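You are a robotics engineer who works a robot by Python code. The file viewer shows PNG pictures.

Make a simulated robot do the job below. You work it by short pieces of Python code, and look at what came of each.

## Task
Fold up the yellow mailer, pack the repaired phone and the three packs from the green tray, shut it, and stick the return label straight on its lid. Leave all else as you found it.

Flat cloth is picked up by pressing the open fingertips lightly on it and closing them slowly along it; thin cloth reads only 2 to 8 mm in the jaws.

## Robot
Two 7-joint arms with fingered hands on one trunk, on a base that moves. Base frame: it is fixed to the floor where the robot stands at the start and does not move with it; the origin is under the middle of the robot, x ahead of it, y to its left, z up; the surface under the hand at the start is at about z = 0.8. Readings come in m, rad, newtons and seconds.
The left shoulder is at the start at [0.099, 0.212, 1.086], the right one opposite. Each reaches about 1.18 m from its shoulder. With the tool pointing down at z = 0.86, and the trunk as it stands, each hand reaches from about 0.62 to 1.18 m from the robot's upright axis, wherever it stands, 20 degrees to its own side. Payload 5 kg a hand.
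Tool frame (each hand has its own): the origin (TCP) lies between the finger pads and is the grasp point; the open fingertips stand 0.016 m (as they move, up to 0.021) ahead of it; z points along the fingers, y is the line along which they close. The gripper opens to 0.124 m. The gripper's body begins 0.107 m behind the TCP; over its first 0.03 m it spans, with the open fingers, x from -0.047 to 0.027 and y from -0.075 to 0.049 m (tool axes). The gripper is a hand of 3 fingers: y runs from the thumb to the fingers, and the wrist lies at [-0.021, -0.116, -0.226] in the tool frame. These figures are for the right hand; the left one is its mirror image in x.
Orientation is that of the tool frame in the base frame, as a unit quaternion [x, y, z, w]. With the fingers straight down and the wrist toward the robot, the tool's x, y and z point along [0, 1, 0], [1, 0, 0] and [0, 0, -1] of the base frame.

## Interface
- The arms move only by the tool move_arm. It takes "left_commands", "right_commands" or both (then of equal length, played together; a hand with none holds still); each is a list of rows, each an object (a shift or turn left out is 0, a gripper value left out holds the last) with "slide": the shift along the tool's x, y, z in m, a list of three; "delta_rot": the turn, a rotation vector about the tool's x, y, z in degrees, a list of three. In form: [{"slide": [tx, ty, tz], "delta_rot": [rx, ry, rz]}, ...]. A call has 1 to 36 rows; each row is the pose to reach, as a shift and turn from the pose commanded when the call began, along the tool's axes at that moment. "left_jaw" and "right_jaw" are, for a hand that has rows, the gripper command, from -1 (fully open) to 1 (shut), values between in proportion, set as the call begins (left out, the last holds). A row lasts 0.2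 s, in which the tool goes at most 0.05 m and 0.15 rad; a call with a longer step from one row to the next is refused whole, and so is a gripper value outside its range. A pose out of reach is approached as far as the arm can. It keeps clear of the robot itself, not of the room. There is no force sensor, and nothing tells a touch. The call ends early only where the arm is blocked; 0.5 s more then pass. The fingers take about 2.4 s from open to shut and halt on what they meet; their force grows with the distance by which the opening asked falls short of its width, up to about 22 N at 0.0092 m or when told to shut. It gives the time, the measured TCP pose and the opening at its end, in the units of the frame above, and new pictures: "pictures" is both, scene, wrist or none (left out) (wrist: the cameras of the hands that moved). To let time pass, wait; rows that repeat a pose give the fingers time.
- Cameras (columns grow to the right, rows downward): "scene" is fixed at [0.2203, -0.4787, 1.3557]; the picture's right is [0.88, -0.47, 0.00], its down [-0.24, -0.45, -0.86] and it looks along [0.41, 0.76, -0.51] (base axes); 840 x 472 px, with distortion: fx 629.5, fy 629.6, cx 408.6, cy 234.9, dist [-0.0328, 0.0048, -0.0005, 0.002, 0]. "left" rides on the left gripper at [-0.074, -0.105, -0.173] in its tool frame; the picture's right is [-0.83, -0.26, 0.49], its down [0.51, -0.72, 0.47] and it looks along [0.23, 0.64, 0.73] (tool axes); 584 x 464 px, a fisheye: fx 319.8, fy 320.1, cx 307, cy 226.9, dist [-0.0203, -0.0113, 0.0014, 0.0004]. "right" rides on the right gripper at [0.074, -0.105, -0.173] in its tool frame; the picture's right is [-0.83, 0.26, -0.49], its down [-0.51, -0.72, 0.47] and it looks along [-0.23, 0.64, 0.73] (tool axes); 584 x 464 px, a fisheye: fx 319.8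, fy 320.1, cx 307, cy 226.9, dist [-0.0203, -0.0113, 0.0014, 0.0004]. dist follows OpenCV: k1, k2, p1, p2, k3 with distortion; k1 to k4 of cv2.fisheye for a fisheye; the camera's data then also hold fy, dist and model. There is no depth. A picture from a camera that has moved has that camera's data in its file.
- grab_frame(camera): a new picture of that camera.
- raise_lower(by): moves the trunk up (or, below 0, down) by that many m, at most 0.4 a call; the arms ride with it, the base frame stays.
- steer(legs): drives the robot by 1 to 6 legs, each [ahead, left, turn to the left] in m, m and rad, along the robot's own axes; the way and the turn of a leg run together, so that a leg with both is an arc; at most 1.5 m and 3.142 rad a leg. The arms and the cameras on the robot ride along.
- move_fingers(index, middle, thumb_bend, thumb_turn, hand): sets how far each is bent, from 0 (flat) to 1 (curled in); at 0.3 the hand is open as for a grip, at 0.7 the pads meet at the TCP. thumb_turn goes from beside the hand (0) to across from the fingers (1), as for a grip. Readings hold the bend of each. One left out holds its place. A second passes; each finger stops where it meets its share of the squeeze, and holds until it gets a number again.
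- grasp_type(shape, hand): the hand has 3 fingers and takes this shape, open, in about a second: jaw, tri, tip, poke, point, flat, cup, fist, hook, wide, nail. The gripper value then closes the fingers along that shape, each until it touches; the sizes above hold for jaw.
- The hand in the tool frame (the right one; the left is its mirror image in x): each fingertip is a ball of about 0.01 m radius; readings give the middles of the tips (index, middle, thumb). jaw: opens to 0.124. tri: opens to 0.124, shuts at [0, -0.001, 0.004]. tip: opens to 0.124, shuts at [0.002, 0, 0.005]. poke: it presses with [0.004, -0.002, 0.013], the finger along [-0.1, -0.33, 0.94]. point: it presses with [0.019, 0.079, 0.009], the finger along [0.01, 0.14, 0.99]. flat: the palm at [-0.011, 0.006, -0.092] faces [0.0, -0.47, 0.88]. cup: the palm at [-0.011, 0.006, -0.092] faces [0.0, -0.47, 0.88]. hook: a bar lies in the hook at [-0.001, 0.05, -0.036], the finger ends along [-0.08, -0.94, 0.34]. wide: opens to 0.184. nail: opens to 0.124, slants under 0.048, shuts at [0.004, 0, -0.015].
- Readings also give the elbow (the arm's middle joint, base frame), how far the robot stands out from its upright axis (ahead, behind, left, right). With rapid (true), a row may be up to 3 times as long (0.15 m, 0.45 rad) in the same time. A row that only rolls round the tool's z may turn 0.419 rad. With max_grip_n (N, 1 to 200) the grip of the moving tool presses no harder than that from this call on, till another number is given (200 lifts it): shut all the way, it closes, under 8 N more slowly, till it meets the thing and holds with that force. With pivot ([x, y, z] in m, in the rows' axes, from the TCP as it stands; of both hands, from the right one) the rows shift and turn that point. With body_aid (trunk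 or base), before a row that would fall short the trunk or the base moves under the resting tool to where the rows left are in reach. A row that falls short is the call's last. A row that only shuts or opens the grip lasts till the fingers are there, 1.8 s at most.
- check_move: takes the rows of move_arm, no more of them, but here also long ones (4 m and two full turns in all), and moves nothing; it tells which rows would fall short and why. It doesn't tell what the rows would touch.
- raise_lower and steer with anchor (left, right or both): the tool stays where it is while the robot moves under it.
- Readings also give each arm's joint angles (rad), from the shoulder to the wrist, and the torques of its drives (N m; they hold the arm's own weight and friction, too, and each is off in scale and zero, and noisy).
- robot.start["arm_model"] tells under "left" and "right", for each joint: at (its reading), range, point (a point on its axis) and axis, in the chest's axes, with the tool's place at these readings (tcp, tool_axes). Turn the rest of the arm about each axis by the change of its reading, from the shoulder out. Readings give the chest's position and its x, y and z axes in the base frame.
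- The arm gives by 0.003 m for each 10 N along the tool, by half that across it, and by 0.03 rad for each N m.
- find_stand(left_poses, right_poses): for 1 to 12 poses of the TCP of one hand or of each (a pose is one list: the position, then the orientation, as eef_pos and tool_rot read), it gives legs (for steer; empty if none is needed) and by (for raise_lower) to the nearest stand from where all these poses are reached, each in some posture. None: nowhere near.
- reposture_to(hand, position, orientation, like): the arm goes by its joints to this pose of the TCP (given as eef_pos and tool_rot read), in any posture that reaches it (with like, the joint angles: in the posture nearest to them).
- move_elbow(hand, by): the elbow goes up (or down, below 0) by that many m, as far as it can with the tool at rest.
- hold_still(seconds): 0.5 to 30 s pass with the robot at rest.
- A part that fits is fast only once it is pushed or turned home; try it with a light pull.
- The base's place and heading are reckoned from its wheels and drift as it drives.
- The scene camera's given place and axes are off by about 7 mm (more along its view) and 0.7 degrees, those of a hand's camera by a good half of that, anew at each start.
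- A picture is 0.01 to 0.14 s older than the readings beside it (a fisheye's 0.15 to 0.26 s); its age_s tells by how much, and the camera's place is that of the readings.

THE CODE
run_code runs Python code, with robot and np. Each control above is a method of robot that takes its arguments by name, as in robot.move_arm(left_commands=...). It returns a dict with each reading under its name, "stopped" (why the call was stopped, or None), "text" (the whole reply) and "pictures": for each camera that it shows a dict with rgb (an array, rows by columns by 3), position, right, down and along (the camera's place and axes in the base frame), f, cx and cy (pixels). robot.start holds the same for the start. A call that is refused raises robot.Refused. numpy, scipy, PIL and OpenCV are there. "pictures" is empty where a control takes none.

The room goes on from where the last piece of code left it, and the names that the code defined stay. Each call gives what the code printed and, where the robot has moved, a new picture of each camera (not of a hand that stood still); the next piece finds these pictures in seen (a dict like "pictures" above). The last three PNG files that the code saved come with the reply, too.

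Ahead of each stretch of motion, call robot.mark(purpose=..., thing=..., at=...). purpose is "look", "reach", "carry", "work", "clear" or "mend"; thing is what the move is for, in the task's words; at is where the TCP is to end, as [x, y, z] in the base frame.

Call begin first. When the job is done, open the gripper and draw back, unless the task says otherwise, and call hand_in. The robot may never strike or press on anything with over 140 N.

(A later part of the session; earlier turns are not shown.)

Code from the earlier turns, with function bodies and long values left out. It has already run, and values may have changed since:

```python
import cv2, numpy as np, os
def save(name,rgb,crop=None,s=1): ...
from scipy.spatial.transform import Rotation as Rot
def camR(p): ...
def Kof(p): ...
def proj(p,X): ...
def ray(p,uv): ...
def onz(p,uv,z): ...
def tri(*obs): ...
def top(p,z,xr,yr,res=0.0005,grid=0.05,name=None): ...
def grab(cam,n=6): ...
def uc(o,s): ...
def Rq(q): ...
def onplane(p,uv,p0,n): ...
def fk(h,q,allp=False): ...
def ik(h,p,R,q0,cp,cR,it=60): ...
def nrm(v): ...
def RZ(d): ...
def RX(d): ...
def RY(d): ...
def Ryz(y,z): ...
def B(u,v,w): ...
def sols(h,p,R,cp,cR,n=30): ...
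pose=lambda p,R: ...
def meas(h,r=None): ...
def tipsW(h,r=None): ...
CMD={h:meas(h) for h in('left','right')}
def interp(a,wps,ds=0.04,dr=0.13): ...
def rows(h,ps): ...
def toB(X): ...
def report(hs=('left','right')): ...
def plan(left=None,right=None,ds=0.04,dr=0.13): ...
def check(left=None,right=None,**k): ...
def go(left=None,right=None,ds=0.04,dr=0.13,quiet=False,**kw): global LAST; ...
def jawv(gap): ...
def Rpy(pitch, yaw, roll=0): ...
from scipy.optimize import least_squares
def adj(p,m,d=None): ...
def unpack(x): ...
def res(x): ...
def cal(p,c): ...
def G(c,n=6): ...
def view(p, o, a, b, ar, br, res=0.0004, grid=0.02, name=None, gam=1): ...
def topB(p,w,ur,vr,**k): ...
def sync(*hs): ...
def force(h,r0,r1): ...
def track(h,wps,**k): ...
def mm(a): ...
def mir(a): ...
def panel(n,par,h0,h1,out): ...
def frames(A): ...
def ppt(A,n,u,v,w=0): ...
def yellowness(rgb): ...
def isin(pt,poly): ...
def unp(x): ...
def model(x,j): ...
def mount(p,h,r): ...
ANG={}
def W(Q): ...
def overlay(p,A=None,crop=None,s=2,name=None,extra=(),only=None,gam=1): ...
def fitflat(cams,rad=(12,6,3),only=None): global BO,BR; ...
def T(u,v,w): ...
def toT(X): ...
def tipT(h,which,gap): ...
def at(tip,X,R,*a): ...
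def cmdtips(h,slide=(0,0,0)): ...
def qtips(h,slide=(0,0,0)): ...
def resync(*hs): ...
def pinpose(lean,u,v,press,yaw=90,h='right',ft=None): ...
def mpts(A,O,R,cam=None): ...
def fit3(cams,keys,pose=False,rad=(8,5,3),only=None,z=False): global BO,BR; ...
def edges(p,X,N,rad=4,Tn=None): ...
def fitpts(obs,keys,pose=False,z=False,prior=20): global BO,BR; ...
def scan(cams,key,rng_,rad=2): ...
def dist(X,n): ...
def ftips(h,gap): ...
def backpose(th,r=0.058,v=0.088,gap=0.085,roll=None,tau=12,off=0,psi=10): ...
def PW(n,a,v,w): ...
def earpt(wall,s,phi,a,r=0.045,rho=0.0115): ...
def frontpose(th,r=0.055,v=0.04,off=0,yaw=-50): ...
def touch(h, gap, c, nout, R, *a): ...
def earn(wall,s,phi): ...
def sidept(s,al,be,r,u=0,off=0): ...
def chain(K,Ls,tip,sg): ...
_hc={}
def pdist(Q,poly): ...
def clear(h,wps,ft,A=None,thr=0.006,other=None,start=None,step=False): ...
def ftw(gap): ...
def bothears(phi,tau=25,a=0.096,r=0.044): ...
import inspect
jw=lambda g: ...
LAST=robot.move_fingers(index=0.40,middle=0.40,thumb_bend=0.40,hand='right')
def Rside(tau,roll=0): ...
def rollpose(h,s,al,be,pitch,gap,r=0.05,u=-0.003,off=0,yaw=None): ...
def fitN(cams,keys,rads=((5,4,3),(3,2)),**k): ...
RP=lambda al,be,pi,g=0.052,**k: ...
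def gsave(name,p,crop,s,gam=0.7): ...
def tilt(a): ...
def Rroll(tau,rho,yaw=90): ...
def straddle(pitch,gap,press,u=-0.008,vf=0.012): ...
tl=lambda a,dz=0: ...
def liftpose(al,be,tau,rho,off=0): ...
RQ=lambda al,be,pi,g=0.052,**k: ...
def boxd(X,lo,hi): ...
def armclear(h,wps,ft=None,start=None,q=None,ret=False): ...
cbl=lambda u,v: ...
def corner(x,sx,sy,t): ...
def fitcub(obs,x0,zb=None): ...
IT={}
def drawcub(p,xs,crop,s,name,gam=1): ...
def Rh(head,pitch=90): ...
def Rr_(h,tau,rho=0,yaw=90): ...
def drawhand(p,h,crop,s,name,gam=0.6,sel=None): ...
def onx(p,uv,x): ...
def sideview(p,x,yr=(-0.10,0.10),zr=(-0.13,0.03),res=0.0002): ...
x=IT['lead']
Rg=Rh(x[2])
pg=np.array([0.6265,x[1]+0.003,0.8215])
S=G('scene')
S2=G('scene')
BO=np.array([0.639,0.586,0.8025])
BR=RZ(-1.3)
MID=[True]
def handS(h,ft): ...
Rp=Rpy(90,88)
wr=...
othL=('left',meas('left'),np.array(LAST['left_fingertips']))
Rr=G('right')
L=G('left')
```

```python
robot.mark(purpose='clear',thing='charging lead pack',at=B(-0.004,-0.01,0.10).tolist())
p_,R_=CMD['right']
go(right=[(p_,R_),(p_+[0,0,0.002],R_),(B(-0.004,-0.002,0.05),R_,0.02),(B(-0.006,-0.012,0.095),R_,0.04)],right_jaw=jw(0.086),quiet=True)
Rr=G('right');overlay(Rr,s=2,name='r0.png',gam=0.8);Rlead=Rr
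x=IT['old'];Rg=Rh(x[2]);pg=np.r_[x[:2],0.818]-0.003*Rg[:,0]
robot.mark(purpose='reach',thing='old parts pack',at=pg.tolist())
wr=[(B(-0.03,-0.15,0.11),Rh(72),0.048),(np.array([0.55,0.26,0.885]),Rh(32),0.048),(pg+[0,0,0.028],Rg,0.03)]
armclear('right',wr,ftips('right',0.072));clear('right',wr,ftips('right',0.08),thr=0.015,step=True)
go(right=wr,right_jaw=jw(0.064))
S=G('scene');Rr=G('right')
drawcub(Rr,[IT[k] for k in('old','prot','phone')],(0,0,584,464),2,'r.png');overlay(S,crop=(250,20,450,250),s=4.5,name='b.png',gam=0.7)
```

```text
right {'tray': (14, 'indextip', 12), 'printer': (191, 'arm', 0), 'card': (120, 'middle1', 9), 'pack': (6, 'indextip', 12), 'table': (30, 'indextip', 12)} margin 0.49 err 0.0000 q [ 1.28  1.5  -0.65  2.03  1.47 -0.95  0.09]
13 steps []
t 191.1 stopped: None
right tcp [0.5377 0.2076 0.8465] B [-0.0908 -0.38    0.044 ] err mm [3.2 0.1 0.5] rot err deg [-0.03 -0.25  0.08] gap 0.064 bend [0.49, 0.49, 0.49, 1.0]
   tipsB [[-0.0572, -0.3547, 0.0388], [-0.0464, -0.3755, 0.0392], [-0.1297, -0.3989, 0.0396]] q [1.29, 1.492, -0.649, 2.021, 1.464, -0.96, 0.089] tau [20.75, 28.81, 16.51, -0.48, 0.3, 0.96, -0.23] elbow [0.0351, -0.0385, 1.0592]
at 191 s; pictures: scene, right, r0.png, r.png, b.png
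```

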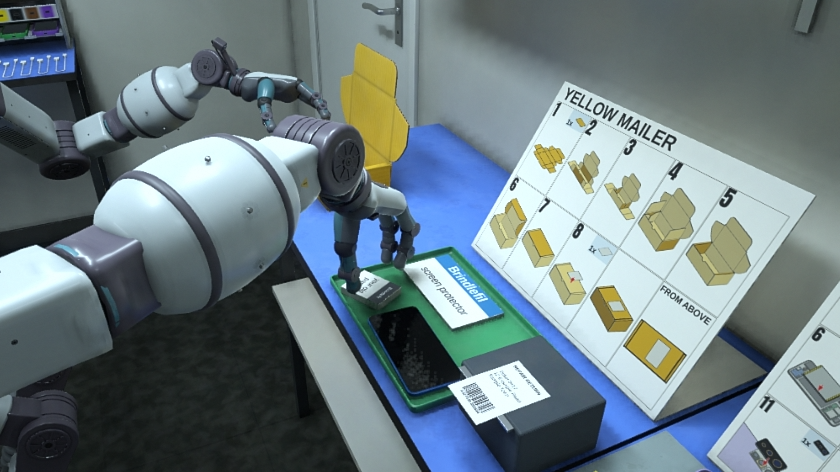

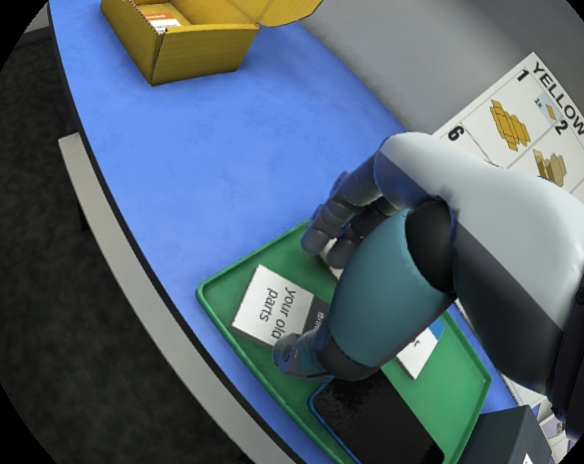

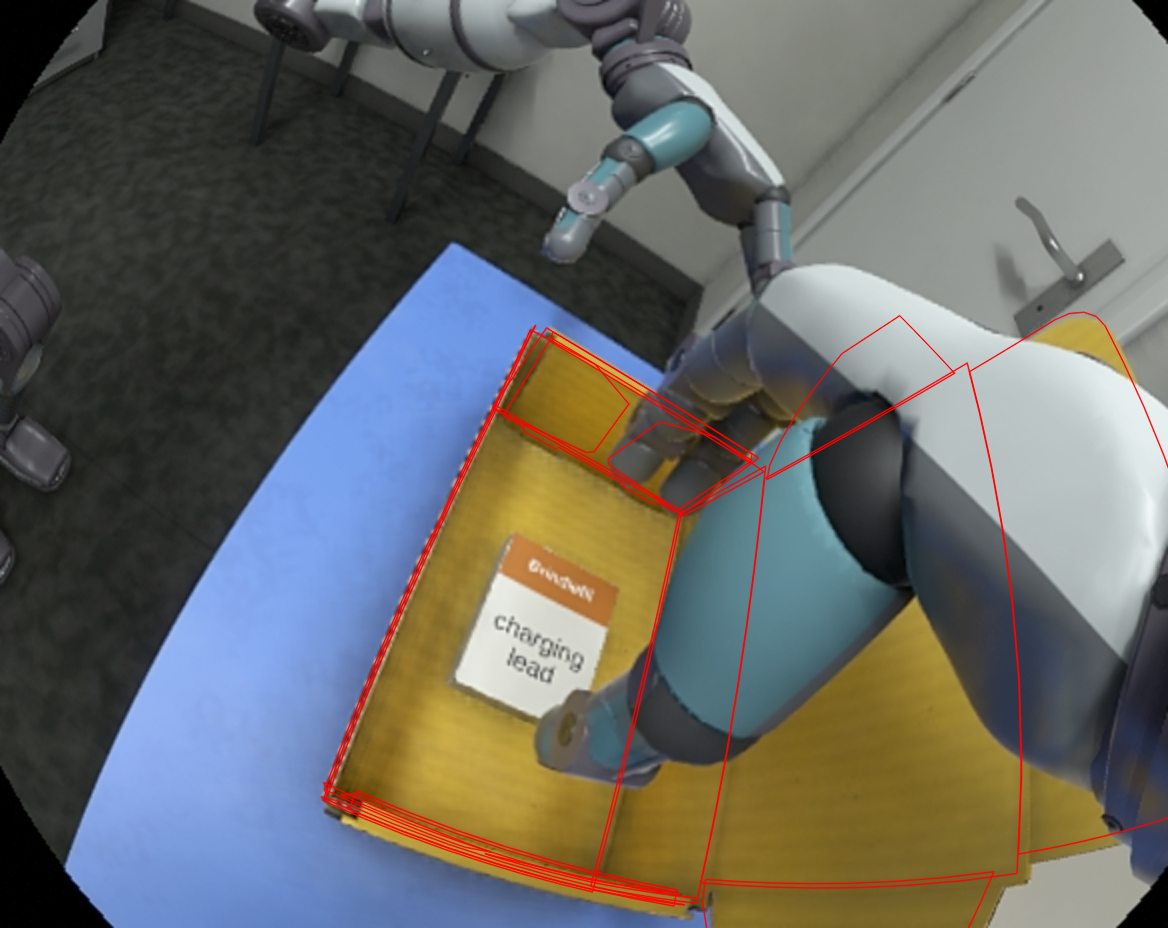

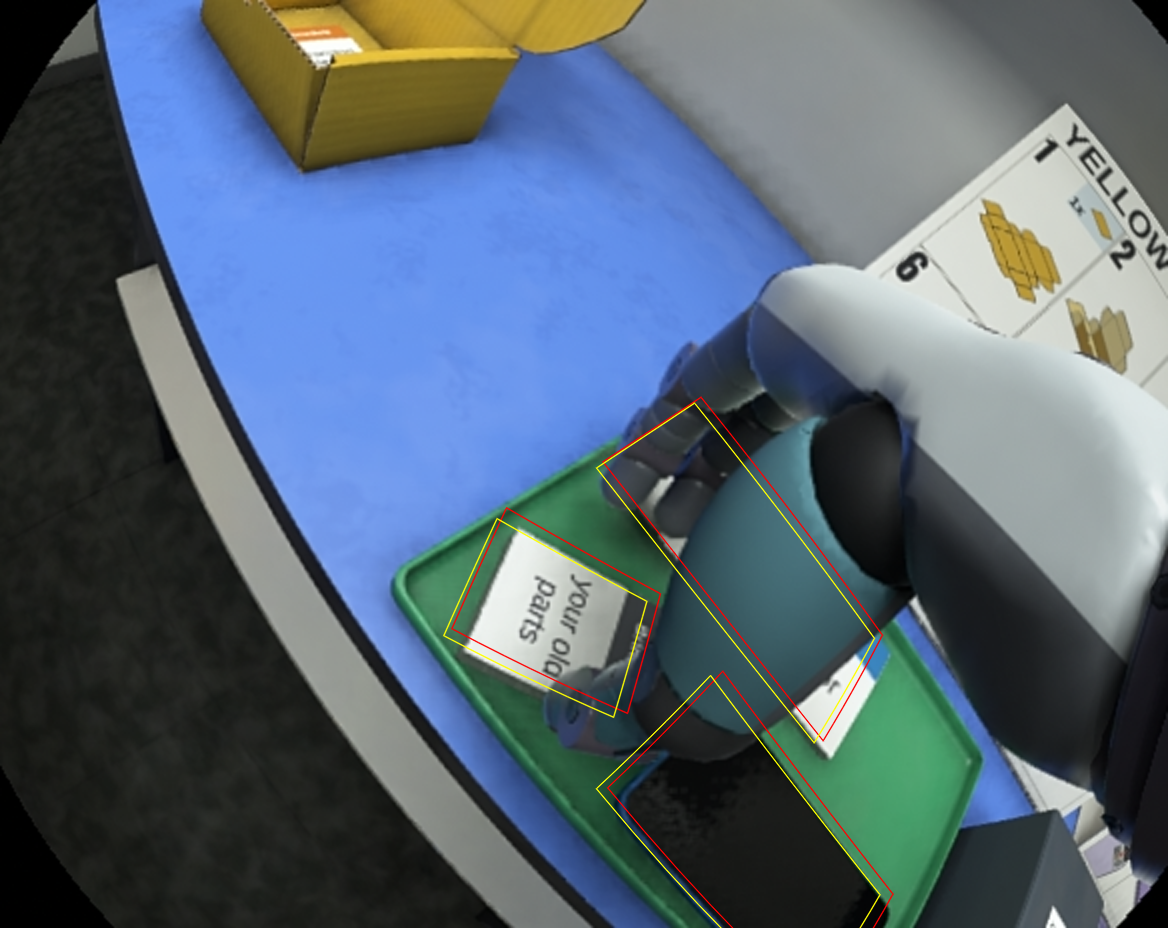

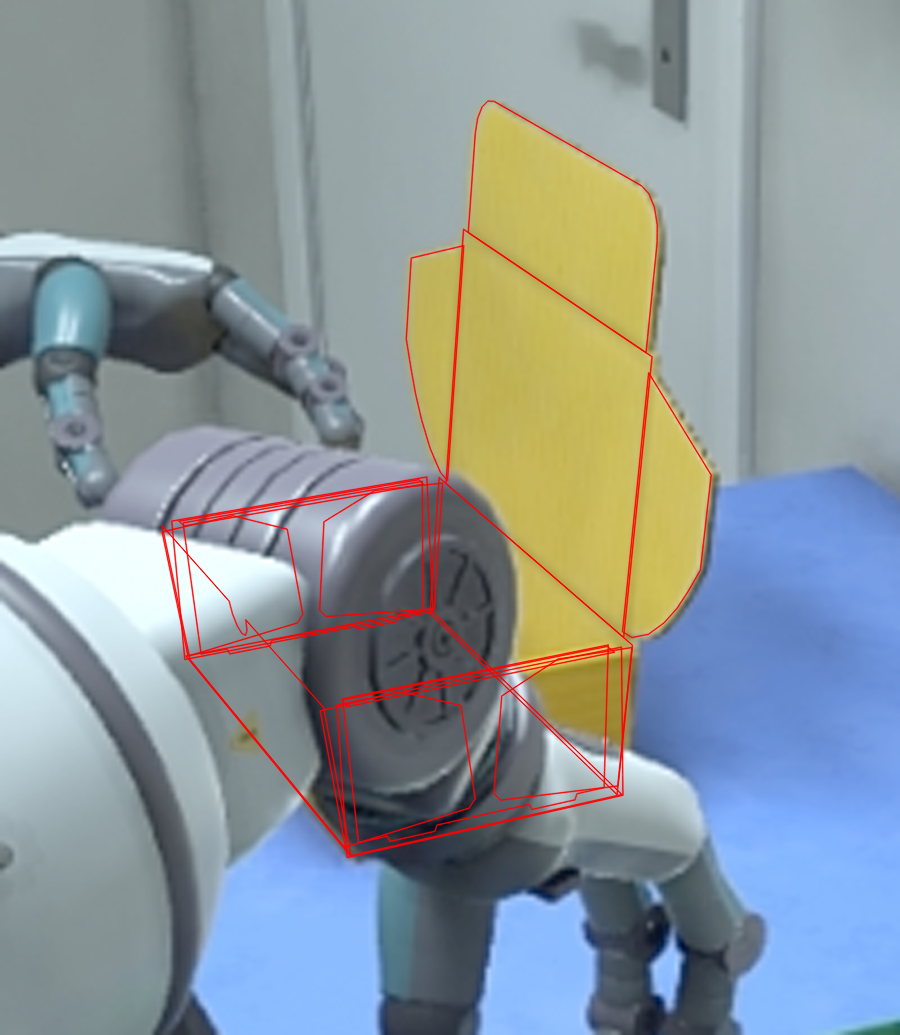

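```python
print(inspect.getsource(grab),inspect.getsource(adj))
Rr2=G('right');print(Rr['position'],Rr2['position'],Rr['along'],Rr2['along'])
for i in range(3):
    p=robot.grab_frame(camera='right')['pictures']['right'];print(p['position'],p['along'],p['age_s'])
pp,R=CMD['right'];print('from CMD',pp+R@[0.074,-0.105,-0.173],R@nrm([-0.23,0.64,0.73]))
drawcub(Rr2,[IT[k] for k in('old','prot','phone')],(0,0,584,464),2,'r.png');S=G('scene');drawcub(S,[IT[k] for k in('old','prot','phone')],(320,200,520,420),5,'s.png')
```

```text
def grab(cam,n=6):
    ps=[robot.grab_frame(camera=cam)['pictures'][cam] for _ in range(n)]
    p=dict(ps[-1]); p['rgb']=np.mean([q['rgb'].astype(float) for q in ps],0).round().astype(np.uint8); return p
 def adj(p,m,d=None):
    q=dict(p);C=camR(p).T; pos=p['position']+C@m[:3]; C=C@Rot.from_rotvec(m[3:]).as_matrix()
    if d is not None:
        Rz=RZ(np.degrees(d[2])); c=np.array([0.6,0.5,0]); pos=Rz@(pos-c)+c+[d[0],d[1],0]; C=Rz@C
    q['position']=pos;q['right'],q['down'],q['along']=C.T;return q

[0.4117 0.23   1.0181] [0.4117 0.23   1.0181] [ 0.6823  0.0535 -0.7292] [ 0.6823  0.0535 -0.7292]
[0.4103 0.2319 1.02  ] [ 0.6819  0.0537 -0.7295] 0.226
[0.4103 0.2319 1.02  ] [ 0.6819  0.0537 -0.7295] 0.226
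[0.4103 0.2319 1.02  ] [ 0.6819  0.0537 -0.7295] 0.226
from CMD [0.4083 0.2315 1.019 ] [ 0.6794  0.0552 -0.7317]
at 191 s; pictures: r.png, s.png
```

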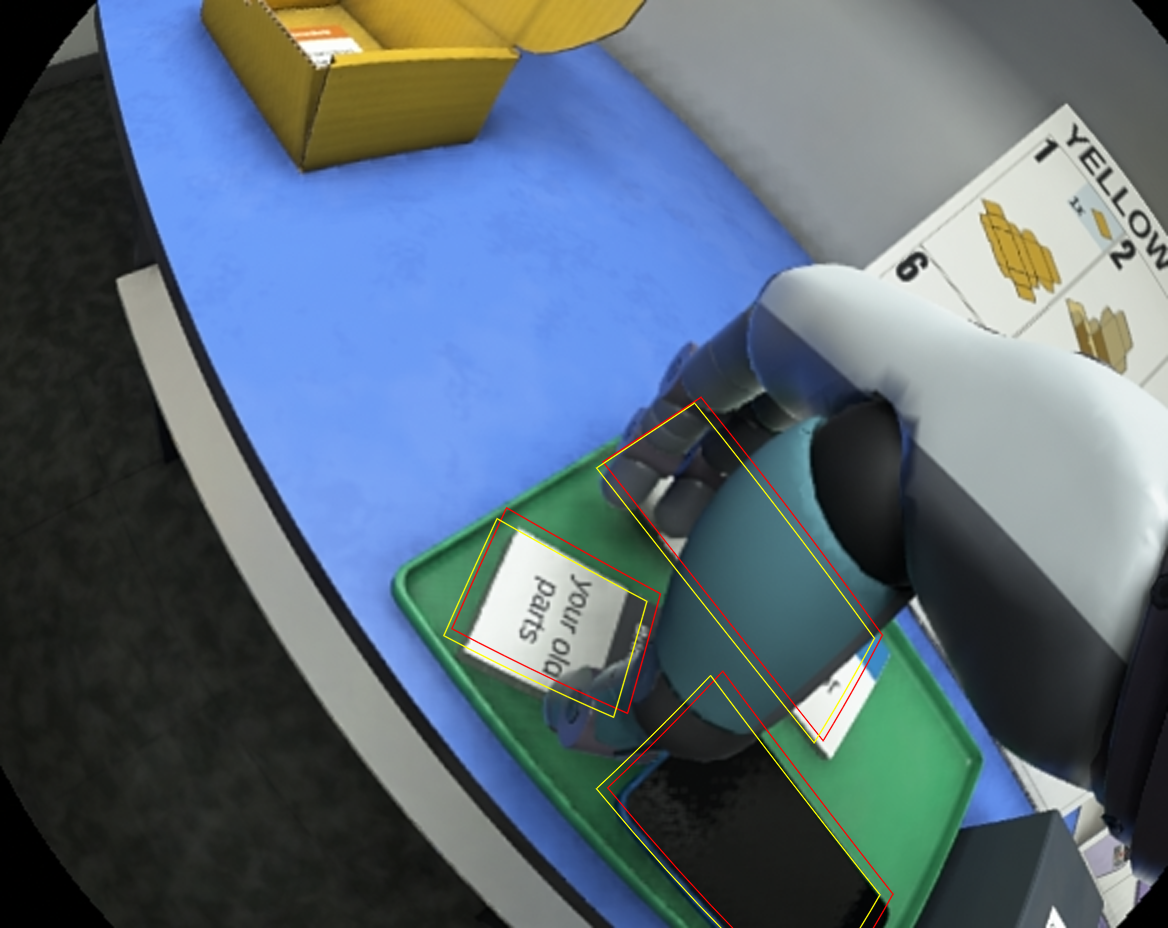

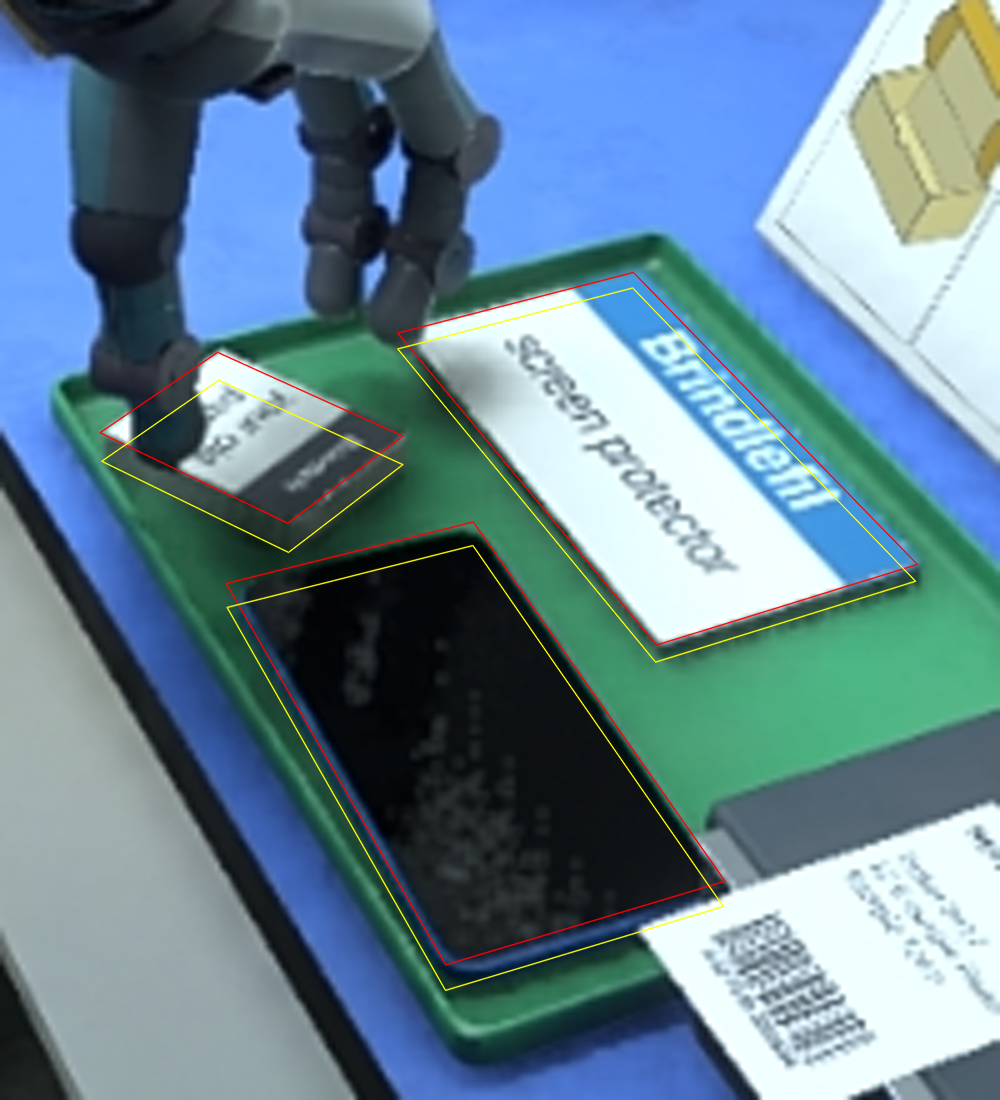

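```python
c2=uc((0,0),2)
def pnp(p,obs,rot=0.004):
    def mk(x):
        q=dict(p);q['position']=p['position']+x[:3];Q=Rot.from_rotvec(x[3:]).as_matrix()
        for k in('right','down','along'): q[k]=Q@p[k]
        return q
    f=lambda x:np.concatenate([proj(mk(x),X)[0]-uv for X,uv in obs]+[x[3:]/rot*0.5])
    x=least_squares(f,np.zeros(6)).x;print('cam shift mm',(x[:3]*1000).round(1),'rot deg',np.degrees(x[3:]).round(2),'res',np.linalg.norm(f(x)[:-3].reshape(-1,2),axis=1).round(1));return mk(x),x
obs=[(corner(IT['old'],-1,1,1),c2(466,650)),(corner(IT['old'],1,1,1),c2(519,528)),(corner(IT['prot'],-1,-1,1),c2(830,757)),(corner(IT['prot'],1,-1,1),c2(889,650)),(np.array([0.736,0.249,0.802]),c2(869,272)),(B(-0.0625,-0.1107,-0.002),c2(302,172)),(B(0.0625,-0.1107,-0.002),c2(474,141))]
q_,x_=pnp(Rr2,obs[:4]);q_,x_=pnp(Rr2,obs[:4]+obs[5:])
drawhand(S,'right',(310,190,440,310),8,'s.png')
print(LAST['robot x, y, heading'],LAST['chest position'])
q=np.array(LAST['right_joint angles']);cp=np.array(LAST['chest position']);cR=np.array(LAST['chest axes']).T
P_,Rt,pts,ax=fk('right',q,True);print('fk',cp+cR@P_,'meas',meas('right')[0],'cmd',CMD['right'][0])
```

```text
cam shift mm [0.8 8.7 0.5] rot deg [-0.08 -0.07  0.37] res [0.4 0.1 0.5 0.1]
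cam shift mm [0.8 8.4 1.7] rot deg [-0.1   0.13  0.57] res [0.1 0.5 0.3 0.2 0.7 0.1]
[-0.1244, 0.6457, 0.001] [-0.0411, 0.6478, 1.099]
fk [0.5384 0.209  0.848 ] meas [0.5377 0.2076 0.8465] cmd [0.5345 0.2075 0.846 ]
at 191 s; pictures: s.png
```

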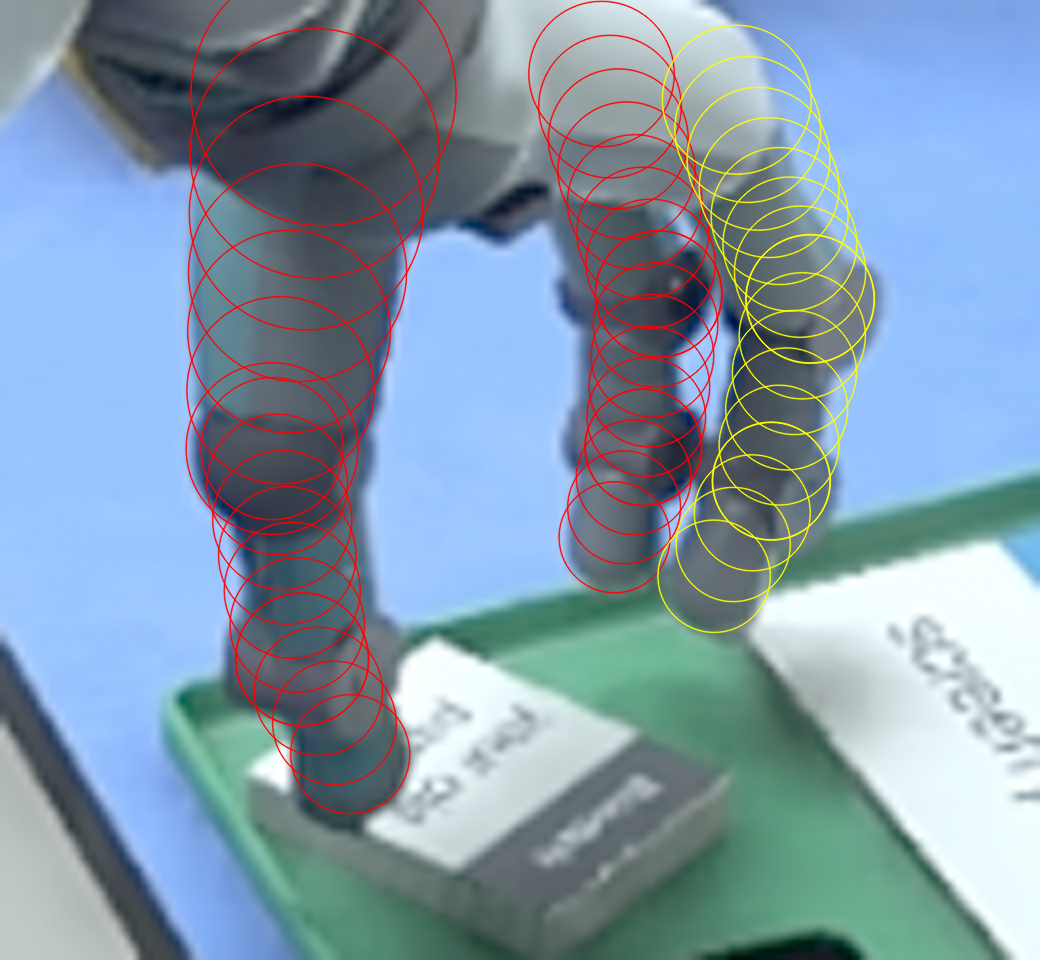

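```python
go(right=[(pg+[-0.0005,0,0.01],Rg,0.01),(pg+[-0.0005,0,0],Rg,0.005)])
go(right=[CMD['right']],right_jaw=1,max_grip_n=10);zg_old=meas('right')[0][2]
robot.mark(purpose='carry',thing='old parts pack',at=B(0,0,0.031).tolist())
go(right=[(pg+[0.002,0.001,0.012],Rg,0.006),(pg+[0.012,0.02,0.06],Rg,0.025)])
S=G('scene');Rr=G('right')
gsave('s.png',S,(310,170,450,320),6,0.8);gsave('r.png',Rr,(150,150,450,450),3,0.8)
o=topB(Rlead,0.014,(-0.08,0.08),(-0.12,0.12)) if False else view(Rlead,[0,0,0.014],[1,0,0],[0,1,0],(-0.08,0.08),(-0.12,0.12),res=0.0003,grid=0.02,name='t.png')
```

```text
t 192.3 stopped: None
right tcp [0.5354 0.2071 0.8211] B [-0.0931 -0.3805  0.0186] err mm [ 1.4 -0.4  3.1] rot err deg [-0.03 -0.25  0.08] gap 0.0628 bend [0.5, 0.49, 0.5, 1.0]
   tipsB [[-0.0595, -0.3553, 0.0134], [-0.0487, -0.3761, 0.0138], [-0.1314, -0.3981, 0.0157]] q [1.248, 1.497, -0.67, 2.019, 1.438, -0.902, 0.089] tau [17.47, 28.57, 13.77, -0.27, 0.51, 0.04, -0.21] elbow [0.0309, -0.0394, 1.0582]
t 193.1 stopped: None
right tcp [0.5352 0.2073 0.8213] B [-0.0933 -0.3803  0.0188] err mm [ 1.2 -0.2  3.3] rot err deg [ 0.07 -0.32  0.08] gap 0.0529 bend [0.53, 0.54, 0.52, 1.0]
   tipsB [[-0.0644, -0.3579, 0.0144], [-0.0561, -0.3783, 0.0141], [-0.1273, -0.3968, 0.0152]] q [1.248, 1.499, -0.67, 2.021, 1.438, -0.901, 0.089] tau [18.11, 29.06, 13.73, -0.81, 0.34, 0.23, -0.27] elbow [0.0309, -0.0394, 1.0582]
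t 194.7 stopped: None
right tcp [0.5486 0.2271 0.8777] B [-0.0805 -0.3602  0.0752] err mm [ 2.1 -0.4 -0.3] rot err deg [-0.12 -0.19  0.08] gap 0.0479 bend [0.56, 0.55, 0.55, 1.0]
   tipsB [[-0.0558, -0.339, 0.0709], [-0.0445, -0.3606, 0.0709], [-0.1137, -0.376, 0.0718]] q [1.34, 1.428, -0.602, 2.026, 1.442, -1.077, 0.129] tau [22.16, 27.1, 16.26, -1.02, 0.18, 0.9, -0.22] elbow [0.0616, -0.0335, 1.0403]
at 195 s; pictures: scene, right, s.png, r.png, t.png
```

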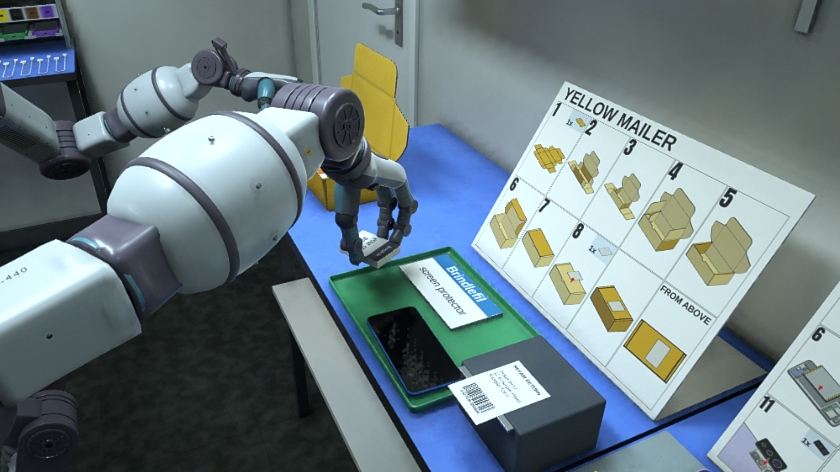

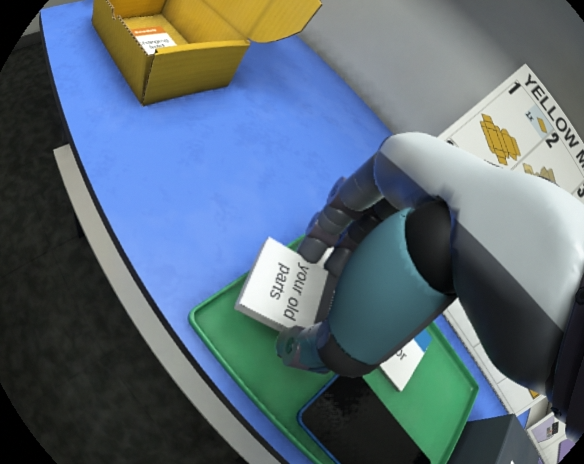

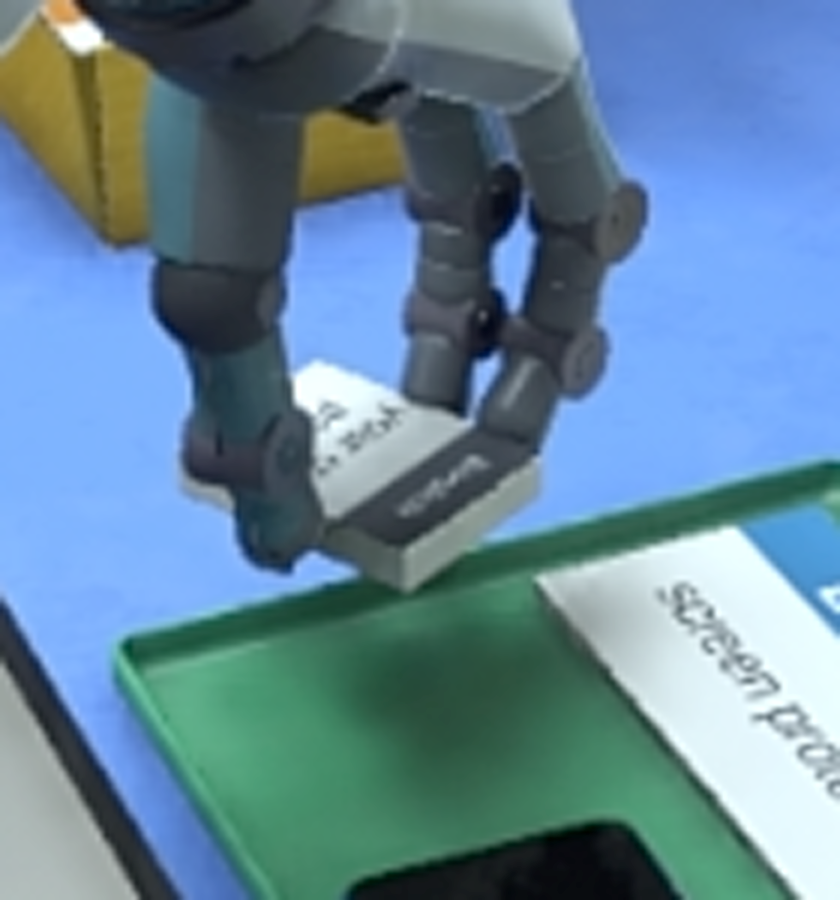

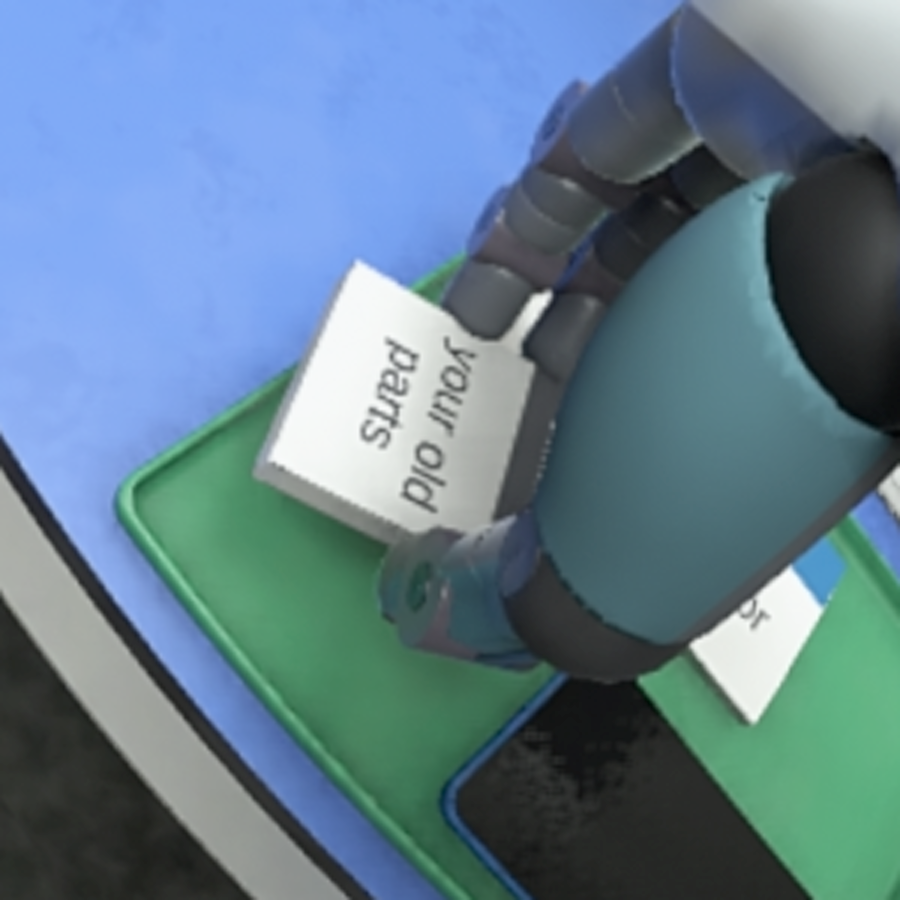

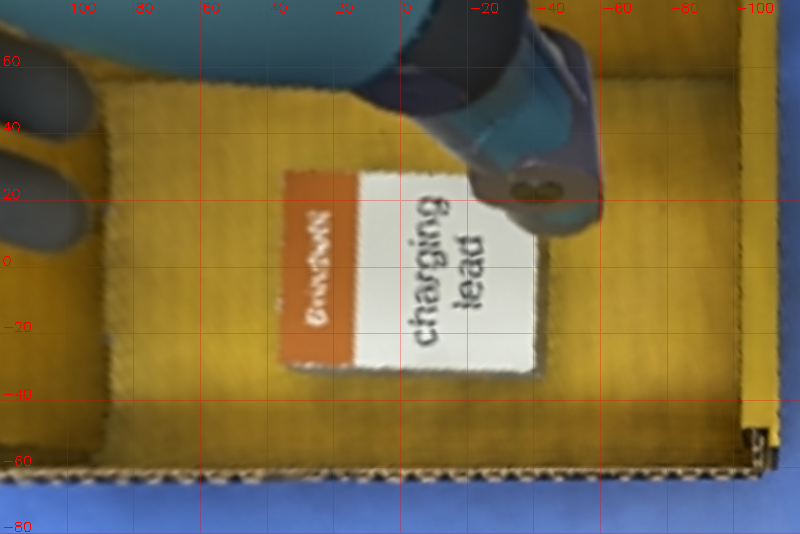

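```python
def intool(p,uv,z,h='right'):
    # point on the plane tool-z = z, in the tool frame (uses only the camera's mounting)
    pp,R=meas(h);o=(p['position']-pp)@R;d=ray(p,uv)[0]@R;return o+d*(z-o[2])/d[2]
c3_=uc((150,150),3)
a,b=intool(Rr,c3_(357,260),0.008),intool(Rr,c3_(266,461),0.008);print(a,b)
cx=(a[0]+b[0])/2-0.036;cy=(a[1]+b[1])/2;print(cx,cy)
Rp=Rpy(90,0);pt=B(-0.001,-0.003,0.033)-Rp@[cx,cy,0]
wr=[(np.array([0.58,0.33,0.91]),Rh(16),0.048),(pt+[-0.012,-0.10,0.078],Rh(3),0.048),(pt+[-0.003,-0.015,0.072],Rp,0.04),(pt+[0,0,0.05],Rp,0.025),(pt+[0,0,0.013],Rp,0.02),(pt,Rp,0.0065)]
clear('right',wr,ftips('right',0.06),thr=0.015,other=othL,step=True);armclear('right',wr,ftips('right',0.05))
go(right=wr)
Rr=G('right');L=G('left')
overlay(Rr,s=2,name='r.png',gam=0.8);gsave('l.png',L,(300,150,540,400),4);drawhand(L,'right',(340,210,500,370),6,'h.png',gam=0.8)
```

```text
[0.0395 0.0266 0.008 ] [ 0.0399 -0.0293  0.008 ]
0.003725512181026701 -0.0013798014578066536
16 steps [('middle1', 'wingR', 9, 7), ('middle1', 'lid', -5, 15), ('thumbtip', 'front', 13, 12), ('middle2', 'back', -3, 15), ('thumb2', 'front', 6, 15)]
right {'tray': (56, 'middletip', 0), 'printer': (193, 'arm', 7), 'card': (109, 'middle1', 1), 'pack': (49, 'thumbtip', 0), 'table': (20, 'indextip', 15)} margin 0.22 err 0.0000 q [ 1.66  0.6  -0.96  1.99  0.65 -1.7   1.05]
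t 198.4 stopped: None
right tcp [0.6371 0.5773 0.8359] B [-0.0016 -0.0077  0.0334] err mm [-2.  -0.9  0.4] rot err deg [-0.   -0.32 -0.05] gap 0.0479 bend [0.56, 0.55, 0.55, 1.0]
   tipsB [[0.0298, 0.0005, 0.0293], [0.0305, -0.0239, 0.0292], [-0.0383, -0.0087, 0.0307]] q [1.684, 0.613, -0.991, 1.998, 0.66, -1.693, 1.072] tau [38.87, 7.57, 14.98, 3.55, -0.71, 0.38, -0.2] elbow [0.3383, 0.1865, 0.8996]
at 198 s; pictures: scene, right, r.png, l.png, h.png
```

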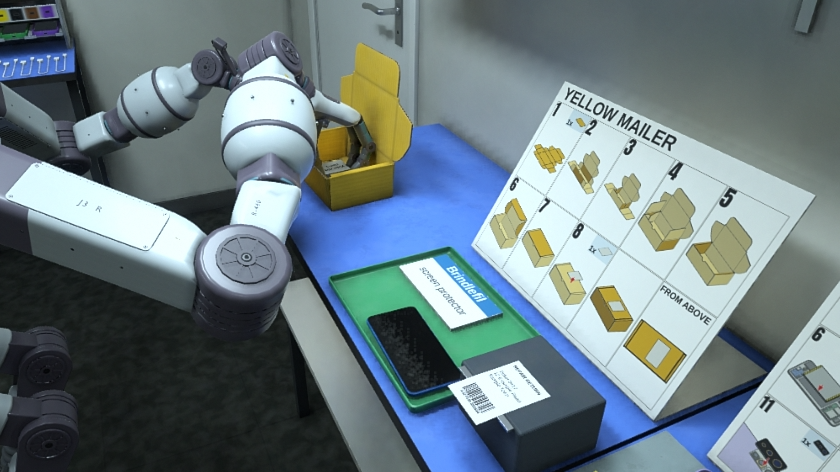

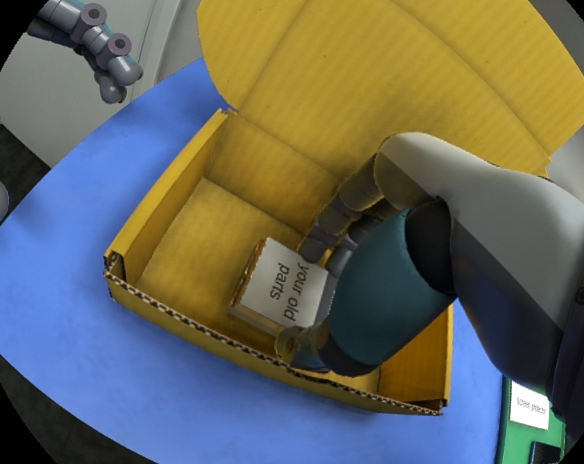

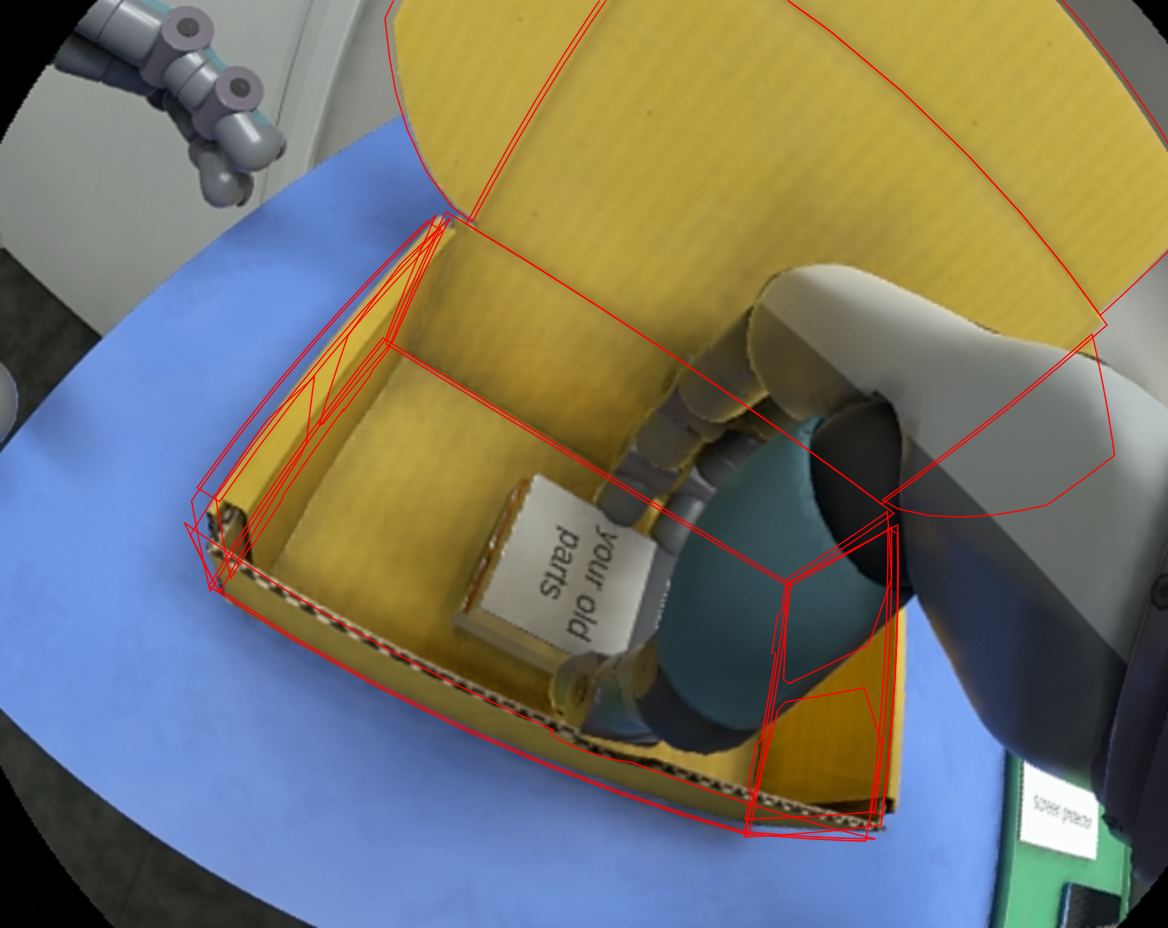

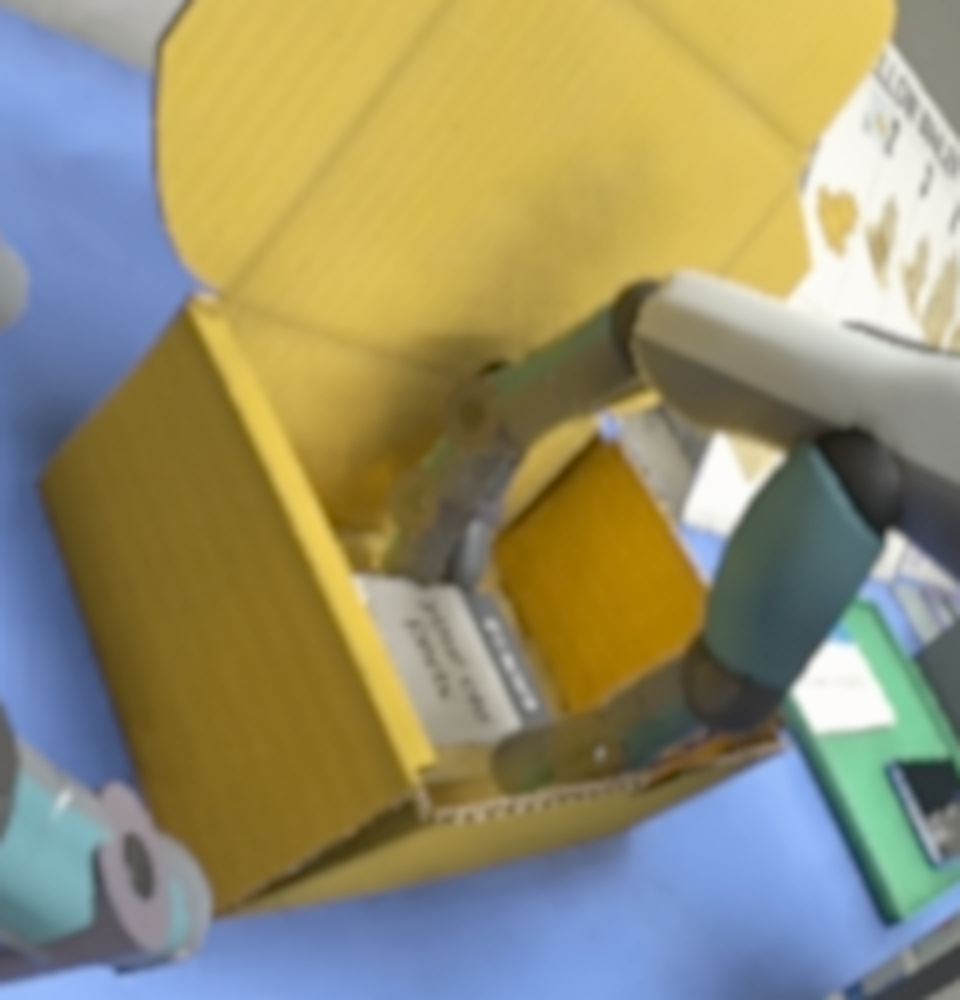

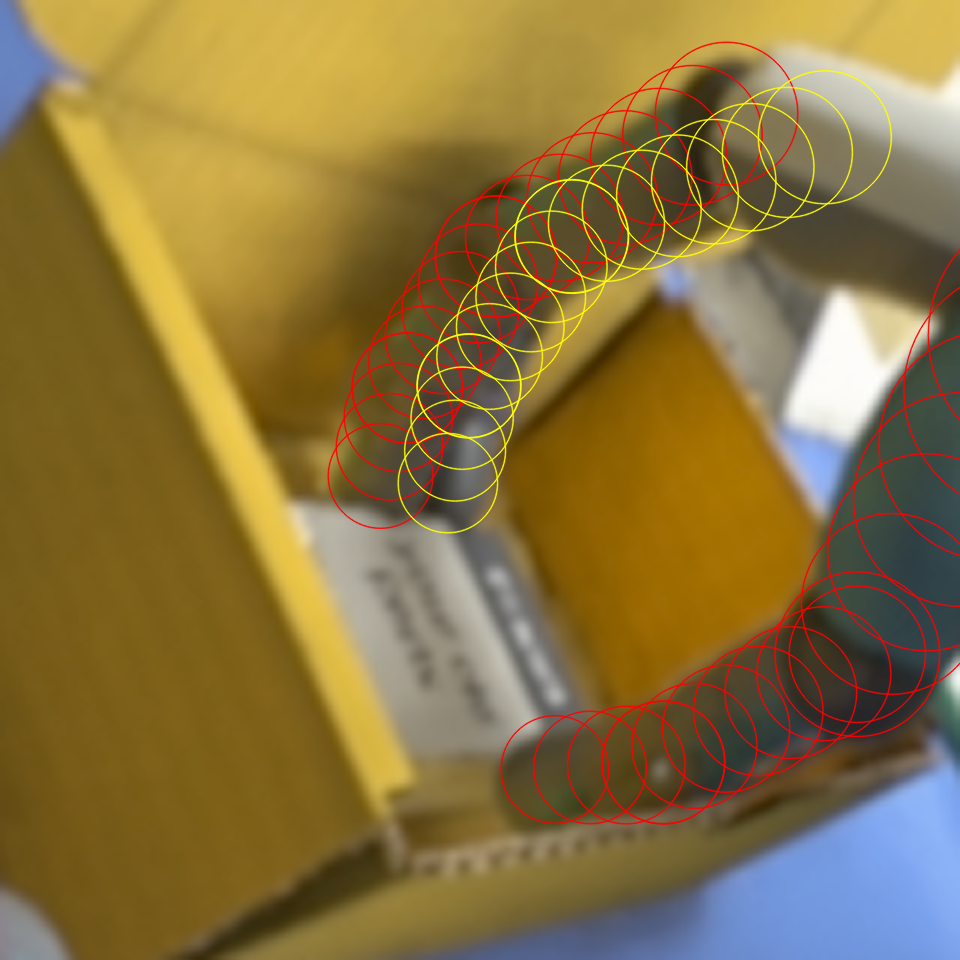

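```python
S=G('scene');BOp,BRp=BO.copy(),BR.copy()
c2=uc((0,0),2)
BO=BO+[0.001,-0.005,0]
fitN([Rr],['back','front','lid'],pose=True,rads=((4,3),(3,2)))
overlay(Rr,s=2,name='r.png',gam=0.8);overlay(S,crop=(270,20,450,250),s=4.5,name='b.png',gam=0.7)
p_,R_=CMD['right']
robot.mark(purpose='clear',thing='old parts pack',at=(p_+[-0.005,0,0.07]).tolist())
go(right=[(p_+[-0.001,0,0],R_),(p_+[-0.002,0,0.002],R_),(p_+[-0.003,0,0.02],R_,0.01),(p_+[-0.006,-0.005,0.065],R_,0.025)],right_jaw=jw(0.058))
Rr=G('right');overlay(Rr,s=2,name='r1.png',gam=0.8);Rold=Rr
```

```text
fit {'back': 84.8, 'front': 85.3, 'lid': -2.6} n {'back': 0, 'front': 65, 'lid': 3} BO [0.6421 0.5811 0.8025] yaw -0.47 res 0.88
fit {'back': 84.3, 'front': 85.9, 'lid': -2.3} n {'back': 0, 'front': 68, 'lid': 3} BO [0.6422 0.5812 0.8025] yaw -0.36 res 0.83
t 200.0 stopped: None
right tcp [0.6324 0.5726 0.8998] B [-0.0098 -0.0087  0.0973] err mm [-0.7 -0.6 -0.7] rot err deg [-0.   -0.32 -0.05] gap 0.0576 bend [0.52, 0.51, 0.51, 1.0]
   tipsB [[0.0283, -0.002, 0.0921], [0.0282, -0.0253, 0.0932], [-0.0497, -0.0078, 0.0922]] q [1.759, 0.602, -0.942, 2.012, 0.738, -1.778, 1.058] tau [39.25, 6.41, 14.81, 2.13, -0.67, 0.38, -0.2] elbow [0.3559, 0.188, 0.9311]
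at 200 s; pictures: scene, right, r.png, b.png, r1.png
```

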